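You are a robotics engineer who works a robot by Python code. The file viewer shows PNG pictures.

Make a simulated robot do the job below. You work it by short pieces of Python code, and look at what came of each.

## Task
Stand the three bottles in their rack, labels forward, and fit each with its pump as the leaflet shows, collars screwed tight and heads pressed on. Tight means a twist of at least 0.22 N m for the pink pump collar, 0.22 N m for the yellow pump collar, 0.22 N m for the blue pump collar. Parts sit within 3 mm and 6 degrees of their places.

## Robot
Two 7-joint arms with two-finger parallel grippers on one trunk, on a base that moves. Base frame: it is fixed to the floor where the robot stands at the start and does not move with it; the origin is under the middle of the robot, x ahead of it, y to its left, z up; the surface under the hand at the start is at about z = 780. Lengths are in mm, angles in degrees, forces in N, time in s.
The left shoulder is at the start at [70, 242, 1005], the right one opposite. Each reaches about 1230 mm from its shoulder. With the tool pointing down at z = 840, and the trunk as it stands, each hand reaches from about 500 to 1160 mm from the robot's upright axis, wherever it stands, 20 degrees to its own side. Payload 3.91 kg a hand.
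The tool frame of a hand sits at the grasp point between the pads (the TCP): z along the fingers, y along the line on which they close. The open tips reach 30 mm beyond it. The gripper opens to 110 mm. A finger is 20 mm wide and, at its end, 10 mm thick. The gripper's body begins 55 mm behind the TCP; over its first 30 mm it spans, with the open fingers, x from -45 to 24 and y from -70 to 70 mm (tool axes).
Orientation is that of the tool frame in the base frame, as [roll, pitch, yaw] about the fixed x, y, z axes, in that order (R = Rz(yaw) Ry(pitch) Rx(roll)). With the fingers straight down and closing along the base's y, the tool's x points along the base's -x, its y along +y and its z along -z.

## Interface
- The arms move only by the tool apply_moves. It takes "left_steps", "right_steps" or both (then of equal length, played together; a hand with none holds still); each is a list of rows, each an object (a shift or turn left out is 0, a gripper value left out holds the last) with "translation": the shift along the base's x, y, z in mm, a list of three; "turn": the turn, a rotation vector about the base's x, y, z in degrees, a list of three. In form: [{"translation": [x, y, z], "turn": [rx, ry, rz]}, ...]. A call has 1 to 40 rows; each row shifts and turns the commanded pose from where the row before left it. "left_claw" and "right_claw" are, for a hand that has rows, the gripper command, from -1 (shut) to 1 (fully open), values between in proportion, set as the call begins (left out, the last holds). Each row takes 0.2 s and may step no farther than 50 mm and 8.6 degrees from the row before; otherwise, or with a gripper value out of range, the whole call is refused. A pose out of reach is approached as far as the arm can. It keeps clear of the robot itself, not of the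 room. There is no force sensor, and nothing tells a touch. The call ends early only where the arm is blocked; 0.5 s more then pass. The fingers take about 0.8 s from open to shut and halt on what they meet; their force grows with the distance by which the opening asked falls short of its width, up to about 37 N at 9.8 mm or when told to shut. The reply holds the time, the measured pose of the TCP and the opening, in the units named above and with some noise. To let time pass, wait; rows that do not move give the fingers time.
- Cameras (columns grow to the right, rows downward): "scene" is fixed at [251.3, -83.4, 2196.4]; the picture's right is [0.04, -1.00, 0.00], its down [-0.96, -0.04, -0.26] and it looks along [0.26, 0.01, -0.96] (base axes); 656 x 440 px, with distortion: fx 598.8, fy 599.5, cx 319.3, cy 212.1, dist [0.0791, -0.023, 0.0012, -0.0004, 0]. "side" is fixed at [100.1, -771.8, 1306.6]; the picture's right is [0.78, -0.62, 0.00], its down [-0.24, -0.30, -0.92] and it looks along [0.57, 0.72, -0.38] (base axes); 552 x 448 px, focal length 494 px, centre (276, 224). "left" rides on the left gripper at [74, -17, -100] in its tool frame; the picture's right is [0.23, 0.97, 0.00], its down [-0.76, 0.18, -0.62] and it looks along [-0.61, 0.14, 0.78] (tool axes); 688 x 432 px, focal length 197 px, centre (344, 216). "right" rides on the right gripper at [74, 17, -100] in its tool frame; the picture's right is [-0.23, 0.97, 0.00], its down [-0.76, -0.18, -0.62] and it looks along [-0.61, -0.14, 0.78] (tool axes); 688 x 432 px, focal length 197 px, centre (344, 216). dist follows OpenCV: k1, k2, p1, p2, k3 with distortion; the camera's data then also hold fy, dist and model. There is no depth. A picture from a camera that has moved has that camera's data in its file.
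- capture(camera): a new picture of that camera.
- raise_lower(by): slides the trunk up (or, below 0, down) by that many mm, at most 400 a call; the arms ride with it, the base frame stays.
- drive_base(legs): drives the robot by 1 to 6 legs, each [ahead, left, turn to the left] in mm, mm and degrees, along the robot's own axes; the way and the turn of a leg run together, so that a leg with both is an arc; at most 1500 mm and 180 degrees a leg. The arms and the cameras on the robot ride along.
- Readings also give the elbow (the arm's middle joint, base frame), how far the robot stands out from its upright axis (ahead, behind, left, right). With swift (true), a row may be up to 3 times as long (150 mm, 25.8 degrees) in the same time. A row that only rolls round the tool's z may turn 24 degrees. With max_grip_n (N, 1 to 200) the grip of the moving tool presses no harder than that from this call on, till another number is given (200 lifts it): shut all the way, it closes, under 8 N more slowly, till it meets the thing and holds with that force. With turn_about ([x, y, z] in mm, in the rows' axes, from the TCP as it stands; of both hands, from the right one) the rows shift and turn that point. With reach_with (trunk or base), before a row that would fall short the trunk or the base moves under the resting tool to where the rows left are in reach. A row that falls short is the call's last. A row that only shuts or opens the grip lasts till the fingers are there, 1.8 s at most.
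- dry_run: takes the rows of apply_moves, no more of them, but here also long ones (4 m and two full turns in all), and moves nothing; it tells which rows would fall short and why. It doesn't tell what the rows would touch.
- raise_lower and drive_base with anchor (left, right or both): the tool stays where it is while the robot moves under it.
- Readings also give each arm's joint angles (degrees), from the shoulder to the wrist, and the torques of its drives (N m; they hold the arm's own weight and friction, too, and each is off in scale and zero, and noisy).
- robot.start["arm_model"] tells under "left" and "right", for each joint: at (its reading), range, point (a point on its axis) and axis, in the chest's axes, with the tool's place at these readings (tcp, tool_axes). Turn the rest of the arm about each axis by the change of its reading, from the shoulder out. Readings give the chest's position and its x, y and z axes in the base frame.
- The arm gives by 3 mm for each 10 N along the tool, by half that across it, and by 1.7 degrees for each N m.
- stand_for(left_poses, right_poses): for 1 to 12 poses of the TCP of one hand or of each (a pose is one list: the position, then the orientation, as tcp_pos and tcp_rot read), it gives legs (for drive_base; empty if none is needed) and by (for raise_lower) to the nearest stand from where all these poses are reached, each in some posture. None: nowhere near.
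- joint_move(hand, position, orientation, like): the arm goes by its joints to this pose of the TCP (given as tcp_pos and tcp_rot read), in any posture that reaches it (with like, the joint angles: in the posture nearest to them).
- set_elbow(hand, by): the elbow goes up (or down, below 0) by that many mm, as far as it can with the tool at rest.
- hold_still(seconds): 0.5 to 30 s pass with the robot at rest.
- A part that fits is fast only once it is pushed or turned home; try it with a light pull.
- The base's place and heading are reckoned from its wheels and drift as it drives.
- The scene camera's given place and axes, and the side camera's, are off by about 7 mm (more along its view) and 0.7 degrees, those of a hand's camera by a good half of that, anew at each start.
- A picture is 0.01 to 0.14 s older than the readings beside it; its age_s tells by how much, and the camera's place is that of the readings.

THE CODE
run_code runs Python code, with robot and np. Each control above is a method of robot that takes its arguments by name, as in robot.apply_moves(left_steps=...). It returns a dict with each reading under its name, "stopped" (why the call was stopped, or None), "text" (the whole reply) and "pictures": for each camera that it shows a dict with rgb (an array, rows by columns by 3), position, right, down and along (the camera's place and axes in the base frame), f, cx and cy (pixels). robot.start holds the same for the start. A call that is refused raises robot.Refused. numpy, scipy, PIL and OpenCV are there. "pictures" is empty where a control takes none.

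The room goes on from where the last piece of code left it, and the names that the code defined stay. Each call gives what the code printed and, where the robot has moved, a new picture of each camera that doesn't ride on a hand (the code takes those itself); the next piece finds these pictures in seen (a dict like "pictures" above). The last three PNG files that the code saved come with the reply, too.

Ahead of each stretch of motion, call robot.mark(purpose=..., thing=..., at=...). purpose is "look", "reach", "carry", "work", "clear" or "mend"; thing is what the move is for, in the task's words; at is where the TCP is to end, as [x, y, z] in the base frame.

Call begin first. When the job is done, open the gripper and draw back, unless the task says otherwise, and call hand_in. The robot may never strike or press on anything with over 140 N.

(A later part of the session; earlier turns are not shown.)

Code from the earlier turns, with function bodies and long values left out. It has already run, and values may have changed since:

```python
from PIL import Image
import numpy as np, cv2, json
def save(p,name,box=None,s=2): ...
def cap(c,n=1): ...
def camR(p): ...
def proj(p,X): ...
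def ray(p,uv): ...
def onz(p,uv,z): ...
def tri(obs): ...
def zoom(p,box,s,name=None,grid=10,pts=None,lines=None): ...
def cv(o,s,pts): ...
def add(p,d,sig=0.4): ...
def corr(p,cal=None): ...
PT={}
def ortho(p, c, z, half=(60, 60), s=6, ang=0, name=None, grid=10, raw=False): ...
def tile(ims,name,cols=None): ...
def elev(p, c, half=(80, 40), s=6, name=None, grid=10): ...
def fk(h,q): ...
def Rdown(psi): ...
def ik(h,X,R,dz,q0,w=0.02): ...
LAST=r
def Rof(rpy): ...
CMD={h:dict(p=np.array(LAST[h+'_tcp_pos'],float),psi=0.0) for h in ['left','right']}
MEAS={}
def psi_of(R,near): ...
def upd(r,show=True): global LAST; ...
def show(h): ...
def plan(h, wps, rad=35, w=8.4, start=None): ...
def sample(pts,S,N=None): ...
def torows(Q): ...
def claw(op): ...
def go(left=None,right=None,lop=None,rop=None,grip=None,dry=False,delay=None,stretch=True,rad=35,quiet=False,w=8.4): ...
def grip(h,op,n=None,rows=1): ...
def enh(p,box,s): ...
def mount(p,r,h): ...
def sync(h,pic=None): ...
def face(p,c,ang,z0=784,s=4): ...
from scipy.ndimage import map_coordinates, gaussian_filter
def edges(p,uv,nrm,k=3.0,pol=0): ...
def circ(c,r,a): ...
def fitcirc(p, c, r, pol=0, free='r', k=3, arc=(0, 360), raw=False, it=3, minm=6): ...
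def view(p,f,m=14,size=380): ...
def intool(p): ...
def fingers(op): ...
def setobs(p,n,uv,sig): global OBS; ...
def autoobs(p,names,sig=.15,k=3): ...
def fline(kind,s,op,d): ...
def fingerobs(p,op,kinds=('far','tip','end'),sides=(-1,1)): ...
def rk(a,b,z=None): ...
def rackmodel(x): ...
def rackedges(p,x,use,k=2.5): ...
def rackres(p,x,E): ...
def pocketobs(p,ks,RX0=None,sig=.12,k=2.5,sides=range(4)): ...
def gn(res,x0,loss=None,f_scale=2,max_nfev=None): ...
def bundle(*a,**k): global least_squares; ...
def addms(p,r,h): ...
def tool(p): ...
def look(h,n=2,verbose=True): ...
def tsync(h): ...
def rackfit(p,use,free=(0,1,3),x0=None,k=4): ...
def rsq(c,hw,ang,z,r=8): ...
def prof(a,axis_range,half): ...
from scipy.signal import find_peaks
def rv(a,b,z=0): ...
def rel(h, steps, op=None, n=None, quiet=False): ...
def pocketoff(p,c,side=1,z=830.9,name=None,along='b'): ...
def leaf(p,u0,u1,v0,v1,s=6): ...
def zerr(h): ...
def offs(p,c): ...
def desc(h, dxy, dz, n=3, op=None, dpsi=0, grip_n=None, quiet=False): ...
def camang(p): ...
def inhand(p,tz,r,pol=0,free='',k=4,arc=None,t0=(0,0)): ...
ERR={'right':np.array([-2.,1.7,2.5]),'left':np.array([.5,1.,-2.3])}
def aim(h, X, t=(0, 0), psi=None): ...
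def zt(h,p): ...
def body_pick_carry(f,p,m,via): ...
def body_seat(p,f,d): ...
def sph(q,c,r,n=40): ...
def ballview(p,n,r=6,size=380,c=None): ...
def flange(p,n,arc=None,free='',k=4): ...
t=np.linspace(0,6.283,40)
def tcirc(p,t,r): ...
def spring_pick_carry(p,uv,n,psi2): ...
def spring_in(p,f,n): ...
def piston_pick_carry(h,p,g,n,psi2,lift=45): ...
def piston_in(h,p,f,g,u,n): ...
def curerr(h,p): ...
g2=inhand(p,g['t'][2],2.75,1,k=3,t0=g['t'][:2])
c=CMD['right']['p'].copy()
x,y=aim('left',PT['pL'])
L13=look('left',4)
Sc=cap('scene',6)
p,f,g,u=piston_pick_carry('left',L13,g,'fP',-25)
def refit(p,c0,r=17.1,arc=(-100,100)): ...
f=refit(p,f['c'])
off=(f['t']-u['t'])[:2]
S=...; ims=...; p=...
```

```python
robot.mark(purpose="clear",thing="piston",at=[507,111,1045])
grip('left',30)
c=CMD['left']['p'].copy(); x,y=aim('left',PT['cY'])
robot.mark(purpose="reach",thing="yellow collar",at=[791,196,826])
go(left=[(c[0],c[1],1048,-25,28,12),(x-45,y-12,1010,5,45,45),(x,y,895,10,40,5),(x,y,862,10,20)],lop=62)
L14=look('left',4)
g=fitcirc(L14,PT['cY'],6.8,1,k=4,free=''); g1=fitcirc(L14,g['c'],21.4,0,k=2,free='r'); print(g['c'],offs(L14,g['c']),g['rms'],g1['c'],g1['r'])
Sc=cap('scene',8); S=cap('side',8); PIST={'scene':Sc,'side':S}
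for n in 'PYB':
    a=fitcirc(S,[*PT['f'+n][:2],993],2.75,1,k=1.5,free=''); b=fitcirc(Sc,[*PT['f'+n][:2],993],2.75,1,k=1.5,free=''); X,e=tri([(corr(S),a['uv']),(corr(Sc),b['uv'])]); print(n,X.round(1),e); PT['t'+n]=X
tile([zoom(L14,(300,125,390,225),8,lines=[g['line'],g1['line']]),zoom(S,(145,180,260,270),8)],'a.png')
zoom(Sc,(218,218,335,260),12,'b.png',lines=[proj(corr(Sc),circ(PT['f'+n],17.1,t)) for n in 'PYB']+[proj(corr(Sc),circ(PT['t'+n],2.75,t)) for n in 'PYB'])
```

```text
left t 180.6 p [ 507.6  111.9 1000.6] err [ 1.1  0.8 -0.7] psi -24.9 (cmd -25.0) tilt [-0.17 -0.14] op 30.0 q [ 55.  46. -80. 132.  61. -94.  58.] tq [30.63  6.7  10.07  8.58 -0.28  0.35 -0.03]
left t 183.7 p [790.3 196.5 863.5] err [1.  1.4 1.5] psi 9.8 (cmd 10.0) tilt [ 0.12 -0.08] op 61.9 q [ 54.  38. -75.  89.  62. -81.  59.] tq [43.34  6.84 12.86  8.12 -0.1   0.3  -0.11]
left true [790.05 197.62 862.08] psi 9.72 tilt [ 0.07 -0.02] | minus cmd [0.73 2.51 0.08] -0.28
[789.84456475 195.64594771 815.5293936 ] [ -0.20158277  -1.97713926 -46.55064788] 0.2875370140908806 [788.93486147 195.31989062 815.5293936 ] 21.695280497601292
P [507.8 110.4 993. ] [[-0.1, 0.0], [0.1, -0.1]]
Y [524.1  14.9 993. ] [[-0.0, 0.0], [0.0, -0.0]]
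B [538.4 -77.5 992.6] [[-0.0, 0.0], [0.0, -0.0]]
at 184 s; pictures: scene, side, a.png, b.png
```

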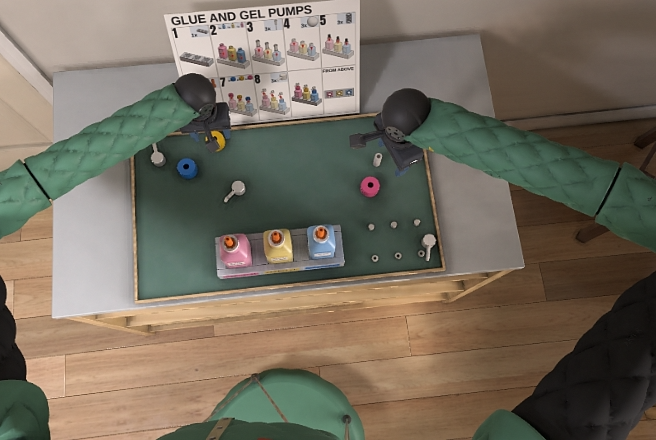

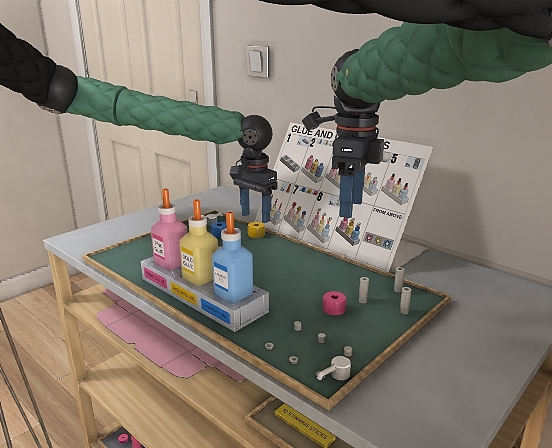

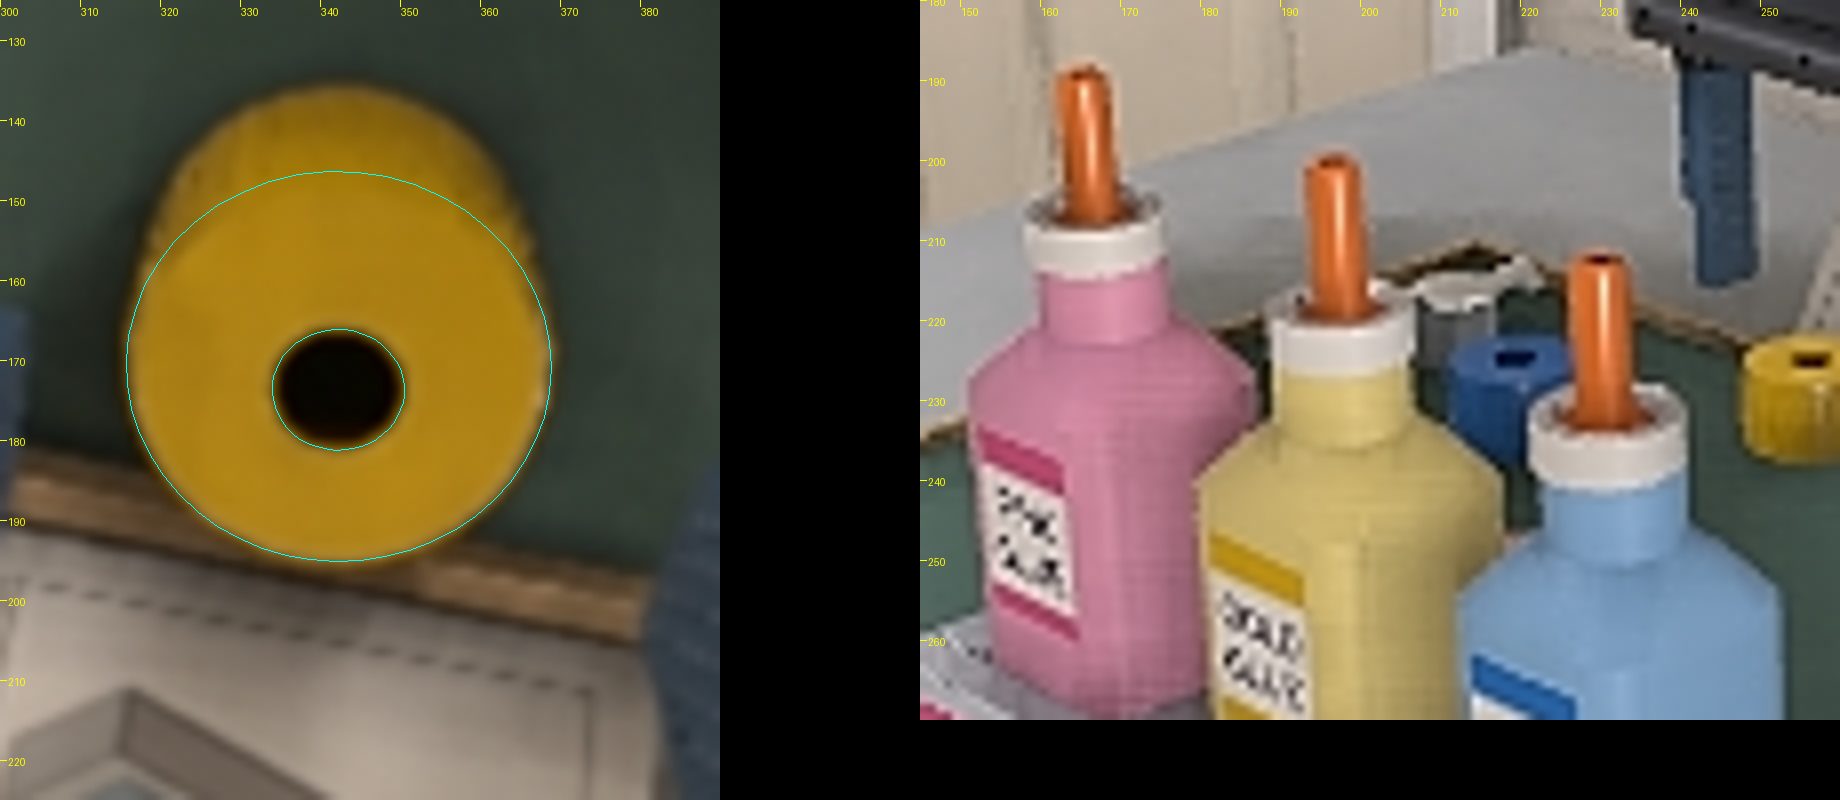

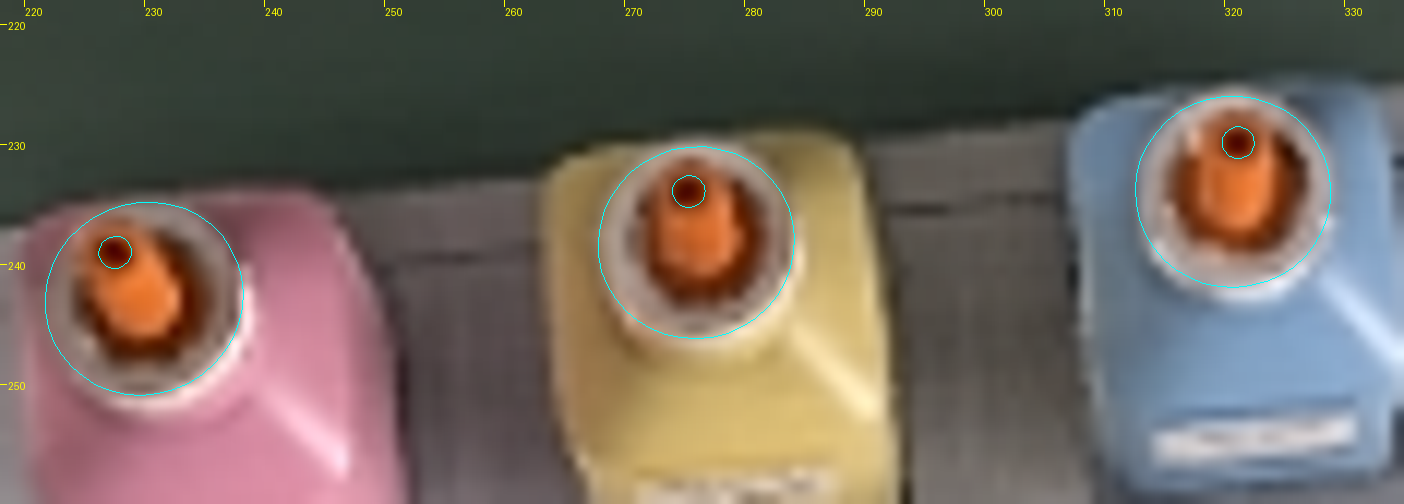

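```python
def collar_pick_carry(h,p,g,n,psi2,side=None):
    o=offs(p,g['c']); desc(h,o[:2],826.5-zt(h,p),4)
    grip(h,0,20)
    p=look(h,3); tz=zt(h,p); g=inhand(p,tz-815.6,6.7,1,k=4,free='r'); print('hole in tool',g['t'],g['r'],g['rms'])
    assert 40<MEAS[h]['op']<46
    ims=[zoom(p,(300,130,390,240),7,lines=[g['line'],tcirc(p,g['t'],21.5),tcirc(p,g['t']+[0,0,27],21.5)])]
    c=CMD[h]['p'].copy(); x,y=aim(h,PT['t'+n],g['t'][:2],psi2); ps=CMD[h]['psi']; e=ERR[h][2]
    robot.mark(purpose="carry",thing={'P':'pink','Y':'yellow','B':'blue'}[n]+" collar",at=[*PT['t'+n][:2],975])
    v=np.array([x,y])-c[:2]; v=v/np.linalg.norm(v)*45
    go(**{h:[(c[0],c[1],890,ps,35,5),(c[0]+v[0],c[1]+v[1],1072-e,ps+(psi2-ps)*.4,45,45),(x,y,1074-e,psi2,42,14),(x,y,1043-e,psi2,13)]})
    p=look(h,4); g=inhand(p,g['t'][2],g['r'],1,k=2,t0=g['t'][:2]); print('hole in tool',g['t'],g['c'])
    f=refit(p,[*PT['t'+n][:2],957],arc=(-50,50)); print('flange',f['c'],f['t'],f['rms'],'err',curerr(h,p))
    S=cap('side',6)
    ims+=[zoom(p,(300,130,390,240),7,lines=[g['line'],f['line']]),elev(S,[*PT['t'+n][:2],1000],(48,38),8)]; tile(ims,'a.png')
    return p,f,g,S
p,f,g,S=collar_pick_carry('left',L14,g,'Y',75)
```

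```text
left t 184.9 p [789.  195.4 824.1] err [-0.1  2.3 -1.6] psi 9.7 (cmd 10.0) tilt [ 0. -0.] op 61.9 q [ 52.  37. -75.  86.  60. -79.  58.] tq [41.76  6.44 12.08  8.19 -0.32  0.42 -0.09]
left t 186.3 p [789.5 195.2 823.9] err [ 0.4  2.1 -1.8] psi 9.8 (cmd 10.0) tilt [-0.1  -0.02] op 43.1 q [ 52.  37. -75.  86.  60. -79.  58.] tq [42.35  5.82 11.8   7.91 -0.21  0.49 -0.04]
left true [790.49 196.05 824.89] psi 9.72 tilt [-0.25  0.17] | minus cmd [ 1.37  2.92 -0.82] -0.28
hole in tool [ 0.10771327 -0.17619248  8.79347712] 6.726374701569635 0.06043030541365282
left t 190.5 p [ 524.8   14.2 1043.4] err [ 1.6 -0.  -0.9] psi 74.9 (cmd 75.0) tilt [-0.17  0.15] op 43.1 q [  52.   32.  -72.  128.   61. -106.  162.] tq [34.51  2.63 10.8   9.04 -0.28  0.41 -0.08]
left true [ 523.51   15.26 1043.78] psi 74.95 tilt [-0.07  0.29] | minus cmd [ 0.33  1.03 -0.52] -0.05
hole in tool [ 0.21724977 -0.27459924  8.79272891] [ 523.710211     15.02010171 1034.98890996]
flange [523.99628415  14.88277023 957.        ] [ 0.63151586 -0.78328331 86.77952522] 0.09668801116541875 err [ 0.62008835  0.39813711 -0.70839818]
at 191 s; pictures: scene, side, a.png
```

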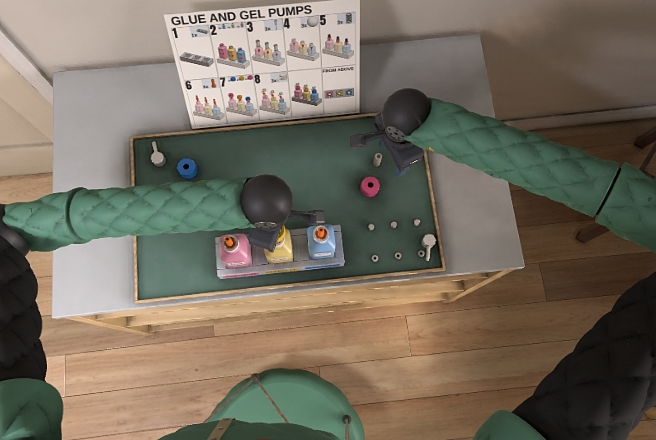

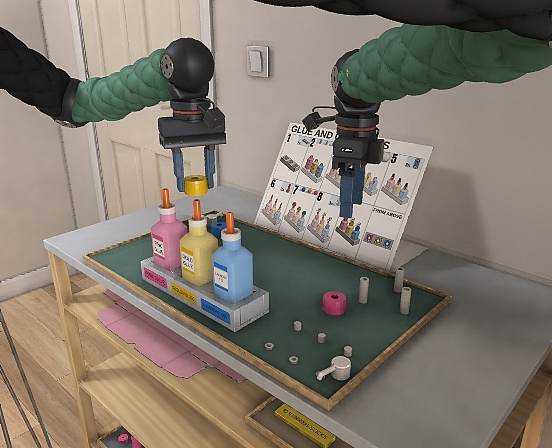

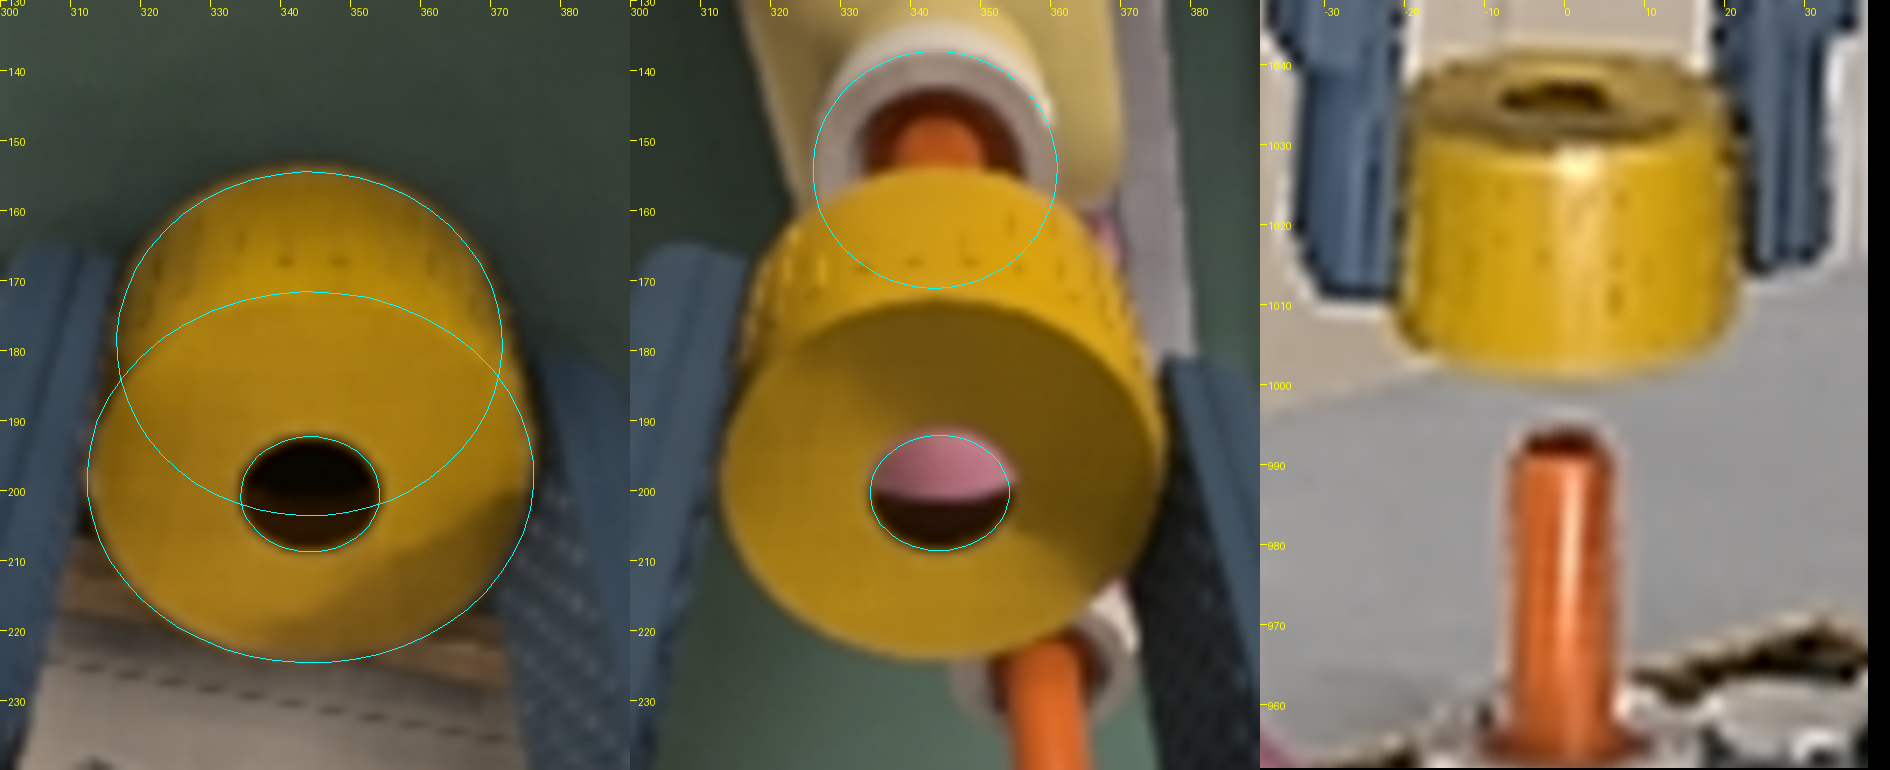

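```python
def colview(h,n,g,S=None):
    p=look(h,3); g2=inhand(p,g['t'][2],6.7,0,k=2,t0=g['t'][:2]); o=inhand(p,g['t'][2],21.3,0,k=2,t0=g['t'][:2],free='z'); print('collar top in tool',o['t'].round(2),'world',o['c'].round(1),'err',curerr(h,p).round(1))
    S=cap('side',5)
    return p,[zoom(p,(295,130,395,240),7,lines=[o['line']]),elev(S,[*PT['t'+n][:2],960],(48,38),8)]
rel('left',[(.6,-1.1,-6),(0,0,-10),(0,0,-10),(0,0,-7),(0,0,-6),(0,0,-5),(0,0,-3)])
p,ims=colview('left','Y',g); tile(ims,'a.png')
```

```text
left t 192.2 p [524.8  14.2 995.1] err [ 1.   1.1 -2.2] psi 74.8 (cmd 75.0) tilt [-0.17  0.15] op 43.1 q [  49.   32.  -75.  125.   57. -102.  160.] tq [34.14  3.46 10.37 10.17 -0.3   0.42 -0.06]
left true [524.72  15.09 995.83] psi 74.93 tilt [-0.14  0.25] | minus cmd [ 0.93  1.96 -1.47] -0.07
collar top in tool [-1.3  -0.03 10.87] world [525.1  16.4 985. ] err [ 0.6  1.4 -1.8]
at 192 s; pictures: scene, side, a.png
```

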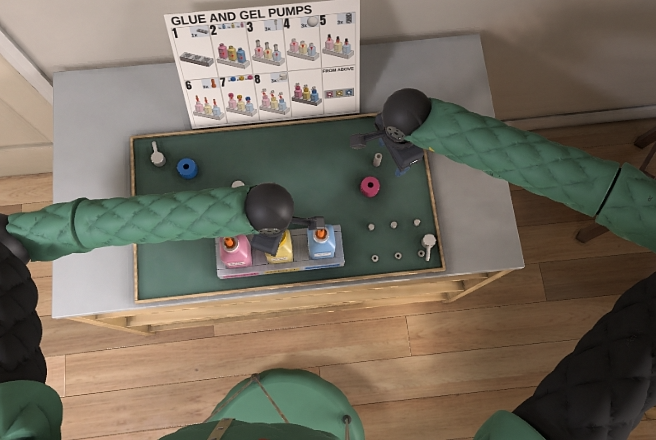

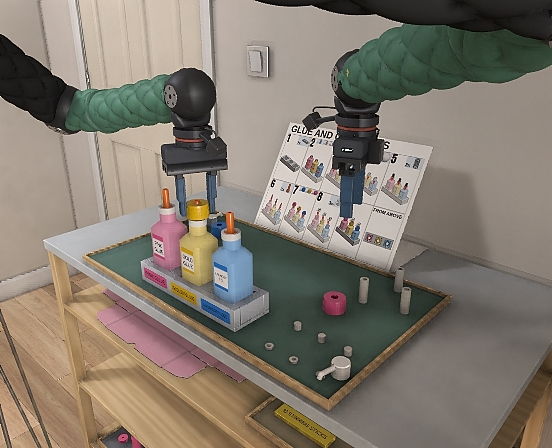

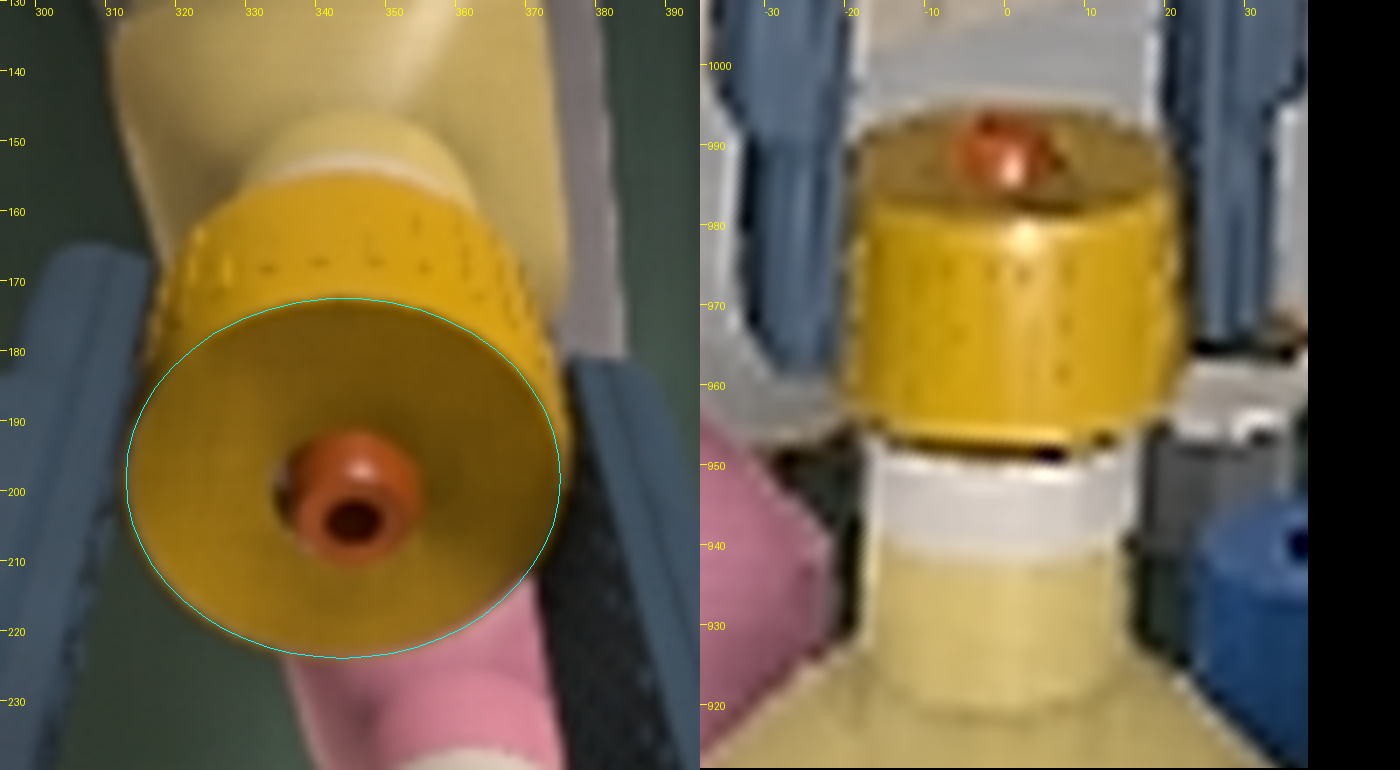

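```python
rel('left',[(-.5,0,-4),(0,0,-5),(0,0,-4),(0,0,-3),(0,0,-2)])
p,ims=colview('left','Y',g); tile(ims,'a.png')
```

```text
left t 193.5 p [524.4  14.7 976.9] err [ 1.1  1.6 -2.4] psi 74.9 (cmd 75.0) tilt [-0.17  0.15] op 43.1 q [  49.   33.  -76.  124.   56. -100.  159.] tq [33.82  3.85 10.58 10.23 -0.32  0.4  -0.08]
left true [522.92  16.02 977.6 ] psi 74.96 tilt [-0.06  0.15] | minus cmd [-0.37  2.88 -1.7 ] -0.04
collar top in tool [-1.31  0.03 10.72] world [523.2  17.3 966.9] err [ 0.   2.1 -2.1]
at 194 s; pictures: scene, side, a.png
```

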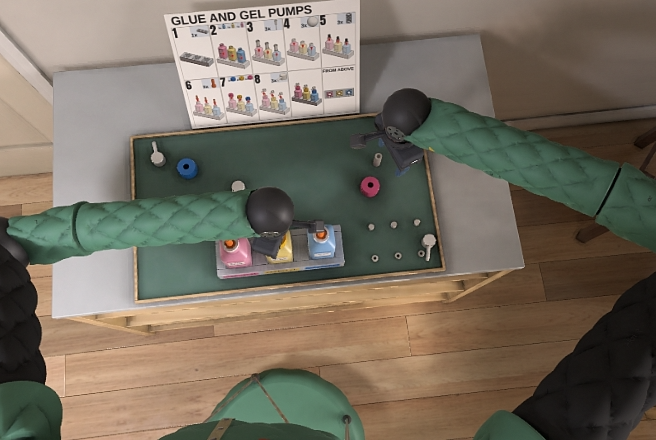

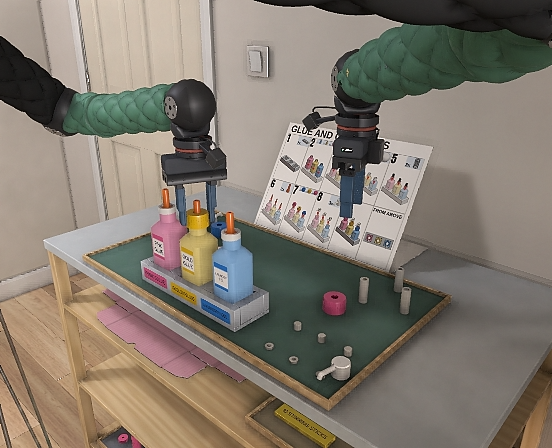

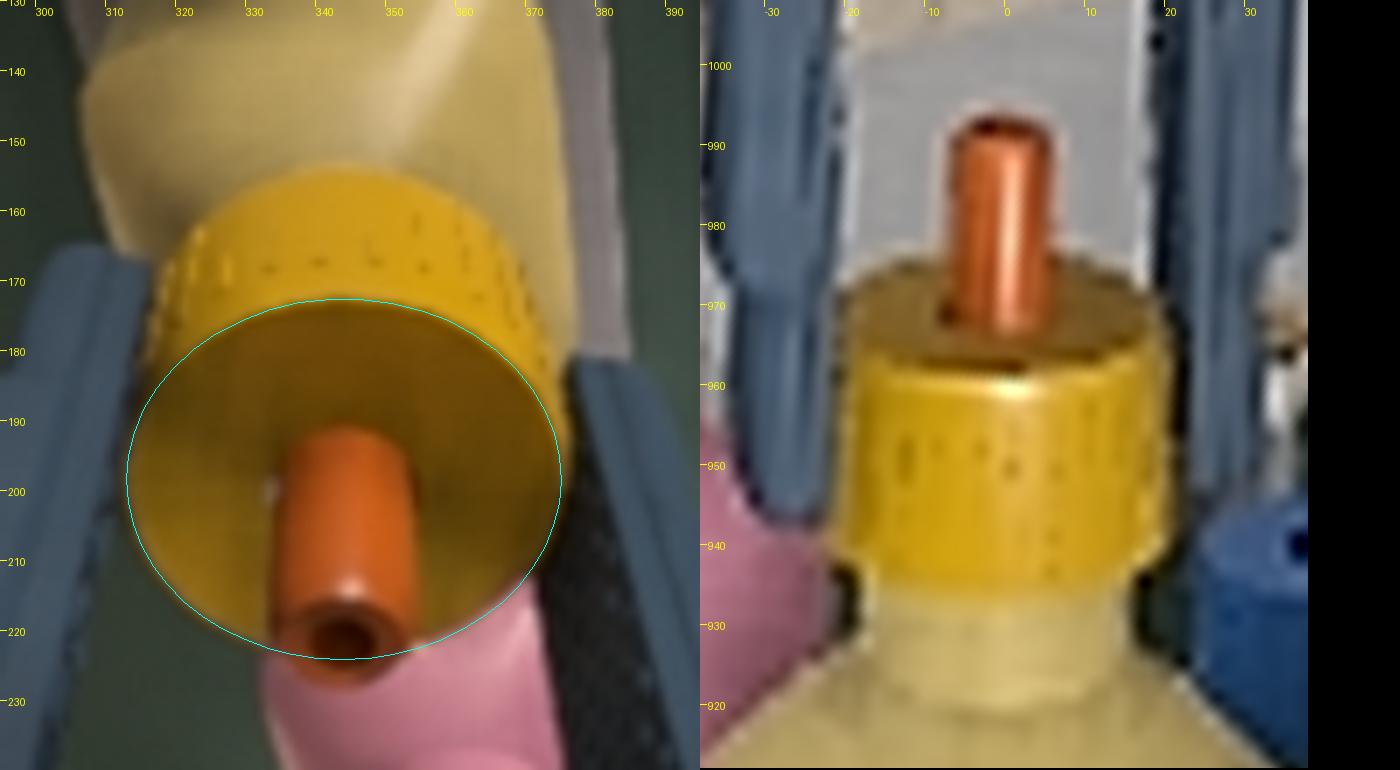

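```python
rel('left',[(0,-.4,-2),(0,0,-2)])
p,ims=colview('left','Y',g); tile(ims,'a.png')
```

```text
left t 194.2 p [524.5  15.  976.7] err [1.2 2.3 1.4] psi 74.9 (cmd 75.0) tilt [-0.1   0.03] op 43.1 q [  49.   33.  -76.  124.   56. -100.  159.] tq [28.11  3.81  6.78  7.25 -0.36  0.6  -0.07]
left true [523.02  16.3  977.41] psi 74.95 tilt [-0.07  0.09] | minus cmd [-0.27  3.57  2.11] -0.05
collar top in tool [-1.33  0.03 10.75] world [523.3  17.6 966.7] err [0.1 2.8 1.8]
at 194 s; pictures: scene, side, a.png
```

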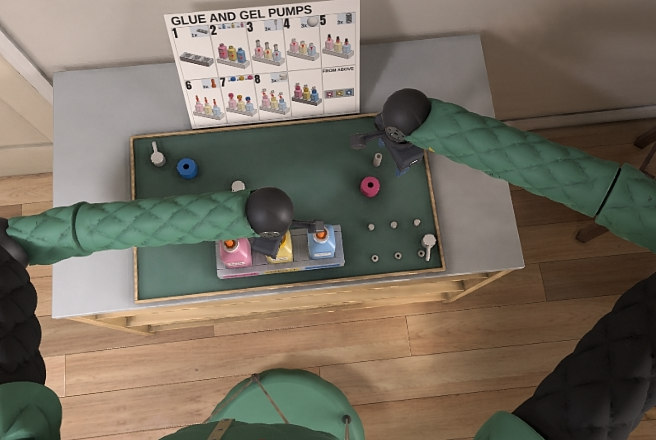

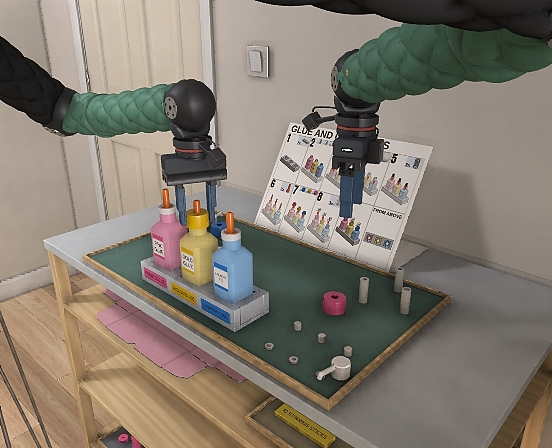

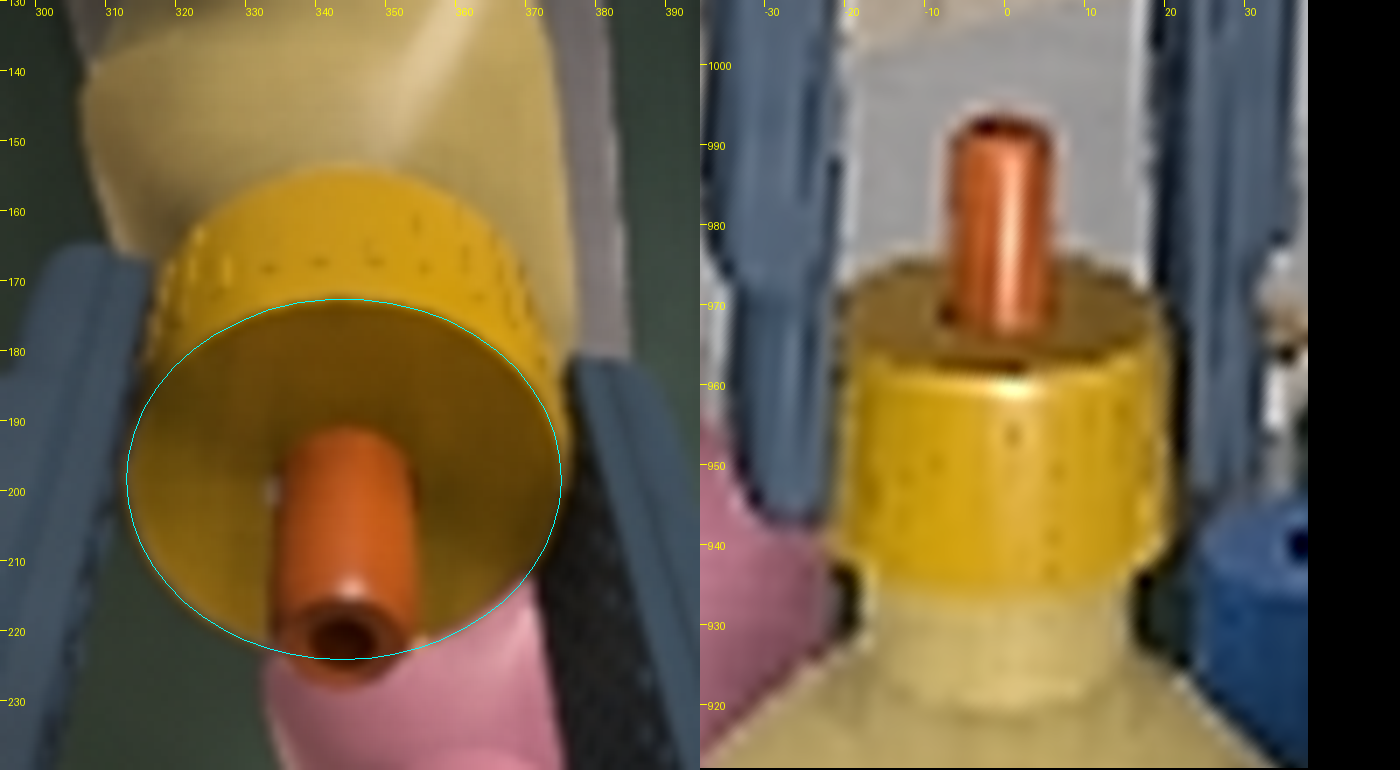

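```python
RK0=cap('scene',4)
def turn(h,deg,step=15,dz=0,dxy=(0,0),n=None):
    k=int(np.ceil(abs(deg)/step-1e-6)); 
    return rel(h,[(dxy[0]/k,dxy[1]/k,dz/k,deg/k)]*k,n=n)
robot.mark(purpose="work",thing="yellow collar",at=[524,15,970])
try: turn('left',-90,15)
except robot.Refused as e:
    print('refused',e); turn('left',-90,8.5)
p,ims=colview('left','Y',g); tile(ims,'a.png')
```

```text
left t 195.8 p [524.5  15.2 977.2] err [1.2 2.5 1.9] psi -14.9 (cmd -15.0) tilt [-0.12  0.34] op 43.1 q [ 62.  34. -90. 124.  62. -90.  75.] tq [33.52  2.92  8.62  6.99 -0.62  0.59 -0.08]
left true [524.39  14.62 977.66] psi -14.93 tilt [-0.32  0.28] | minus cmd [1.1  1.89 2.36] 0.07
collar top in tool [-1.93  0.37 11.83] world [526.3  14.5 965.8] err [0.8 2.1 2.1]
at 196 s; pictures: scene, side, a.png
```

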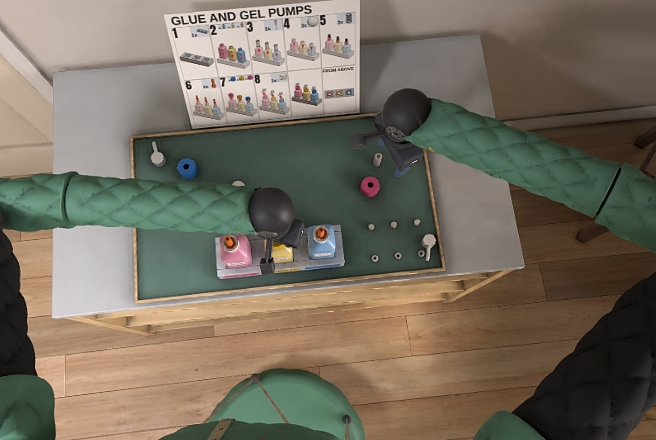

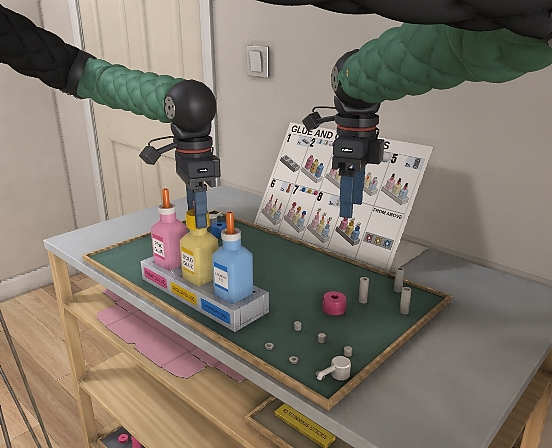

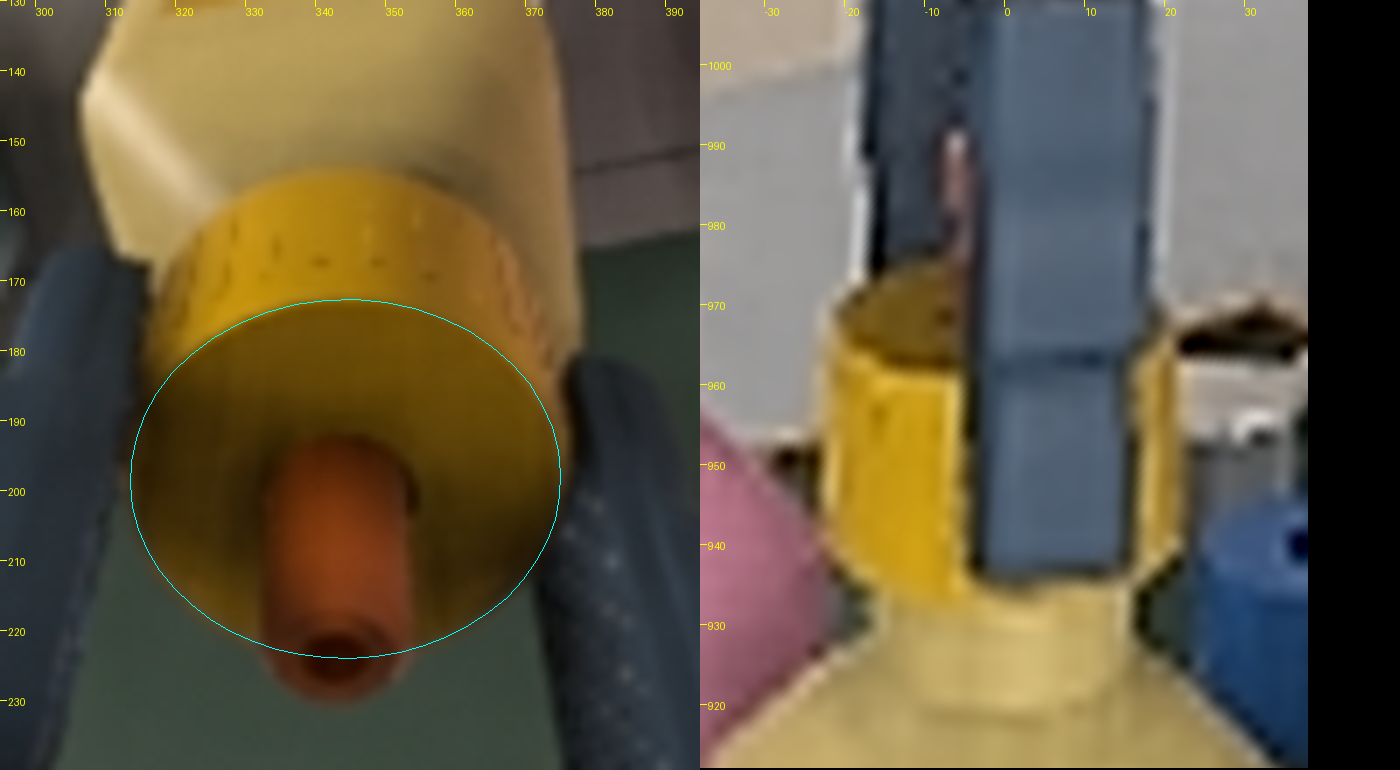

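```python
turn('left',-120,15)
p,ims=colview('left','Y',g); tile(ims,'a.png'); print(LAST['text'].split('\n')[13])
```

```text
left t 197.9 p [524.1  14.4 974.6] err [ 0.8  1.7 -0.7] psi -135.1 (cmd -135.0) tilt [-0.21  0.35] op 43.1 q [  77.   32. -106.  124.   67.  -78.  -39.] tq [36.11  0.3   9.61  6.41 -0.25  0.87  0.01]
left true [524.43  14.47 974.79] psi -135.13 tilt [-0.15  0.46] | minus cmd [ 1.15  1.74 -0.51] -0.13
collar top in tool [-1.28  0.24 10.6 ] world [523.7  13.5 964.2] err [ 0.6  1.6 -0.6]
left joints allow a turn about the tool's z of: [140.0, -230.0]
at 198 s; pictures: scene, side, a.png
```

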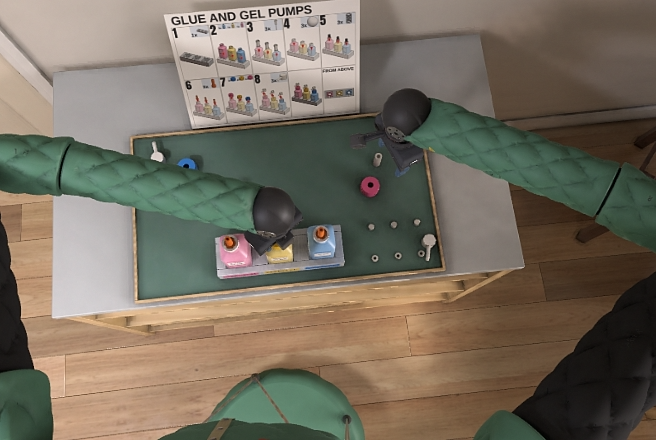

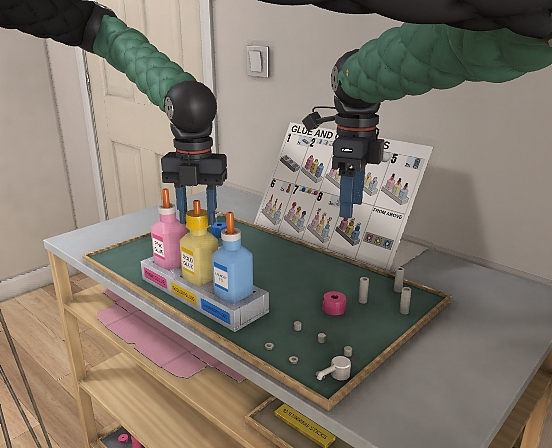

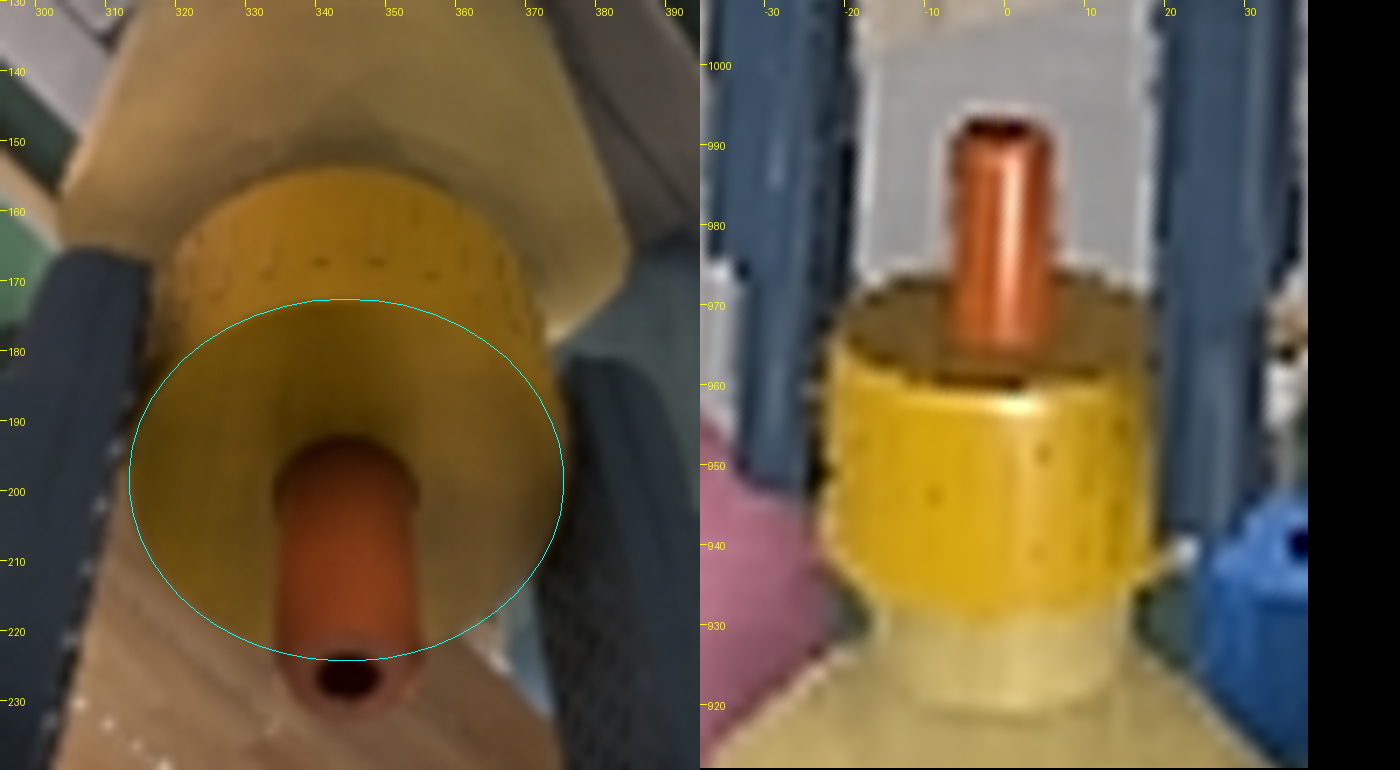

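```python
try: turn('left',-128,15,dz=-1.4,n=13)
except robot.Refused as e:
    print('refused',e); turn('left',-128,15,n=13)
p,ims=colview('left','Y',g); tile(ims,'a.png'); print([l for l in LAST['text'].split('\n') if 'allow' in l])
```

```text
left t 200.1 p [522.7  14.5 974.8] err [-0.6  1.8  0.9] psi -263.3 (cmd -263.0) tilt [-0.12  0.19] op 43.1 q [  90.   27. -121.  124.   71.  -65. -162.] tq [37.87 -0.08  8.4   4.59 -0.24  0.57  0.06]
left true [522.7  14.5 975.1] psi -263.27 tilt [-0.08  0.13] | minus cmd [-0.59  1.77  1.2 ] -0.27
collar top in tool [-1.68  0.2  11.24] world [522.3  16.2 963.9] err [-0.9  1.7  1.1]
["left joints allow a turn about the tool's z of: [10.0, -360.0]"]
at 200 s; pictures: scene, side, a.png
```

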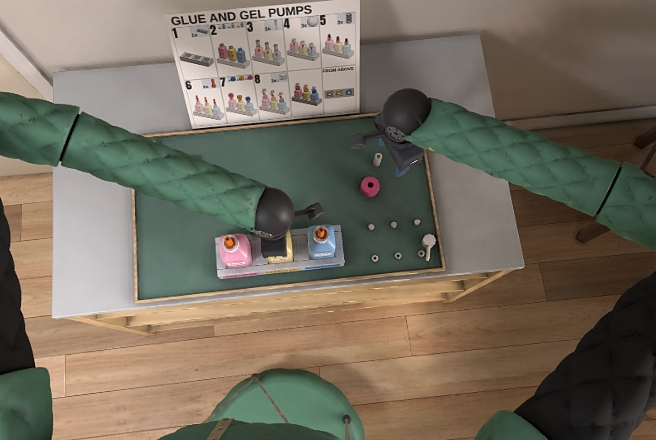

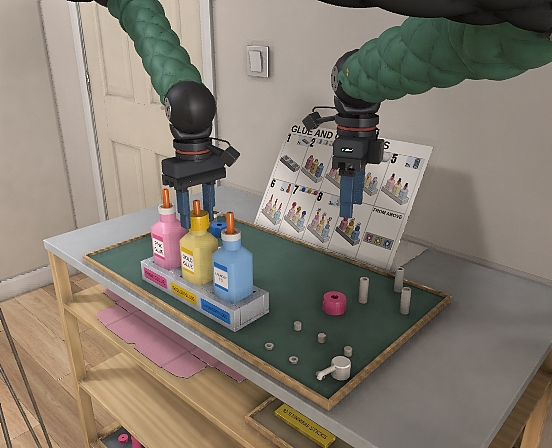

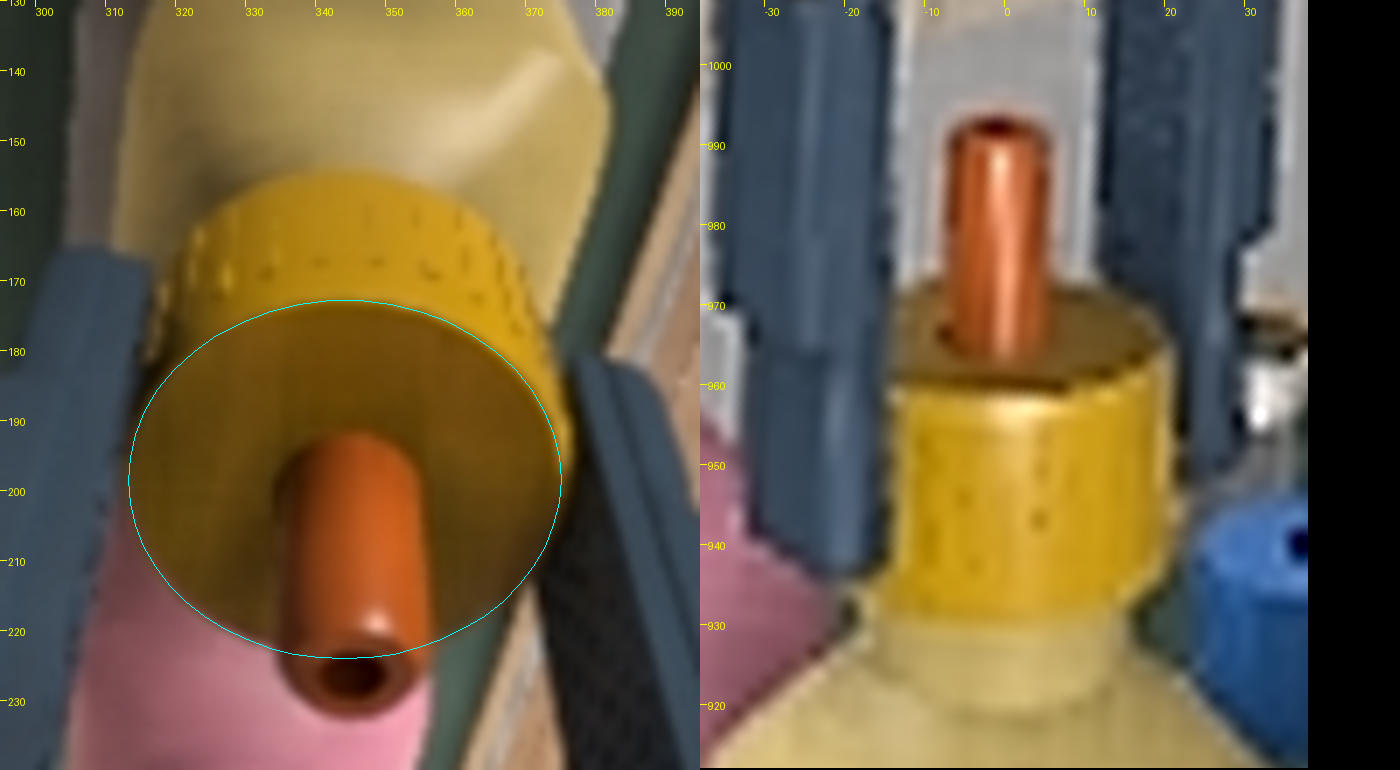

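```python
def sideh(n,S=None,z0=950,hw=6):
    S=S or cap('side',6); s=10; im=np.array(elev(S,[*PT['t'+n][:2],z0],(45,30),s,grid=100)).astype(float)
    col=im[:,int((30-hw)*s):int((30+hw)*s)].mean(1); Z=z0+45-(np.arange(len(col))+.5)/s
    g=np.linalg.norm(np.gradient(gaussian_filter(col,(3,0)),axis=0),axis=1)
    return [(float(Z[i].round(1)),float(g[i].round(1))) for i in find_peaks(g,height=.8)[0] if Z[i]<994]
def knurl(p,tz,r=21.5,t0=(0,0)):
    # unrolled side wall of the collar as the hand camera sees it
    a=np.radians(np.arange(-60,60,.25)); z=np.arange(tz,tz+28,.15); A,Z=np.meshgrid(a,z)
    X=p['X']+np.c_[t0[0]+r*np.cos(A.ravel()),t0[1]+r*np.sin(A.ravel()),Z.ravel()]@p['R'].T
    uv=(proj(corr(p),X)-.5).astype(np.float32); im=cv2.remap(p['rgb'],uv[:,0].reshape(A.shape),uv[:,1].reshape(A.shape),cv2.INTER_CUBIC).astype(float).mean(2)
    hp=im/gaussian_filter(im,10)-1
    return Image.fromarray(np.clip(128+hp*1200,0,255).astype(np.uint8)).convert('RGB')
print(sideh('Y'))
def rewind(h,deg,op=57):
    grip(h,op); turn(h,deg,24)
rewind('left',335)
grip('left',0,13)
p0,_=colview('left','Y',g); print(sideh('Y'))
turn('left',-120,15,dz=-1)
p1,ims=colview('left','Y',g); print(sideh('Y')); tile(ims,'a.png'); tile([knurl(p0,7),knurl(p1,7)],'b.png',1)
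```

```text
[(993.2, 8.8), (990.6, 4.6), (965.6, 1.1), (964.2, 1.0), (961.0, 3.6), (958.6, 11.1), (955.0, 2.8), (929.8, 2.3), (919.4, 2.4), (916.6, 1.1)]
left t 200.6 p [524.2  14.6 971.7] err [ 0.9  1.9 -2.2] psi -263.4 (cmd -263.0) tilt [-0.12  0.19] op 56.8 q [  90.   27. -121.  124.   70.  -65. -162.] tq [41.67 -0.95 11.2   6.   -0.37  0.26 -0.04]
left t 204.3 p [524.1  14.7 971.9] err [ 0.8  2.  -2. ] psi 71.8 (cmd 72.0) tilt [-0.32 -0.  ] op 56.8 q [  47.   32.  -75.  124.   54. -100.  155.] tq [33.69  3.67  9.61 10.71 -0.28  0.46 -0.04]
left t 205.7 p [523.8  14.2 972.2] err [ 0.5  1.5 -1.7] psi 71.8 (cmd 72.0) tilt [-0.22  0.28] op 42.8 q [  47.   32.  -75.  124.   54. -101.  155.] tq [32.25  3.79 10.3   9.8  -0.15  0.39 -0.09]
left true [523.31  14.52 971.59] psi 71.82 tilt [-0.27  0.24] | minus cmd [ 0.02  1.79 -2.31] -0.18
collar top in tool [ 3.24 -1.34  2.92] world [523.6  11.  968.7] err [-0.1  1.5 -2. ]
[(993.4, 8.8), (990.8, 6.1), (986.8, 1.0), (965.6, 1.0), (964.0, 1.2), (961.2, 3.8), (958.6, 12.3), (956.2, 3.7), (953.6, 1.1), (930.4, 2.0), (919.6, 2.8), (916.6, 1.2)]
left t 207.9 p [524.   14.7 971.4] err [ 0.7  2.  -1.5] psi -48.1 (cmd -48.0) tilt [-0.21  0.08] op 42.4 q [ 64.  34. -94. 124.  62. -87.  43.] tq [36.32  2.61 11.49  8.42 -0.35  0.32  0.01]
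left true [523.47  15.   972.37] psi -48.11 tilt [-0.28  0.17] | minus cmd [ 0.18  2.27 -0.53] -0.11
collar top in tool [ 2.87 -0.96  3.37] world [520.8  16.5 969. ] err [ 0.1  2.  -1. ]
[(993.2, 1.0), (990.0, 1.6), (972.8, 0.9), (957.0, 3.6), (954.0, 1.8), (932.2, 0.9), (929.2, 4.0), (919.4, 1.7), (916.4, 0.9)]
at 208 s; pictures: scene, side, a.png, b.png
```

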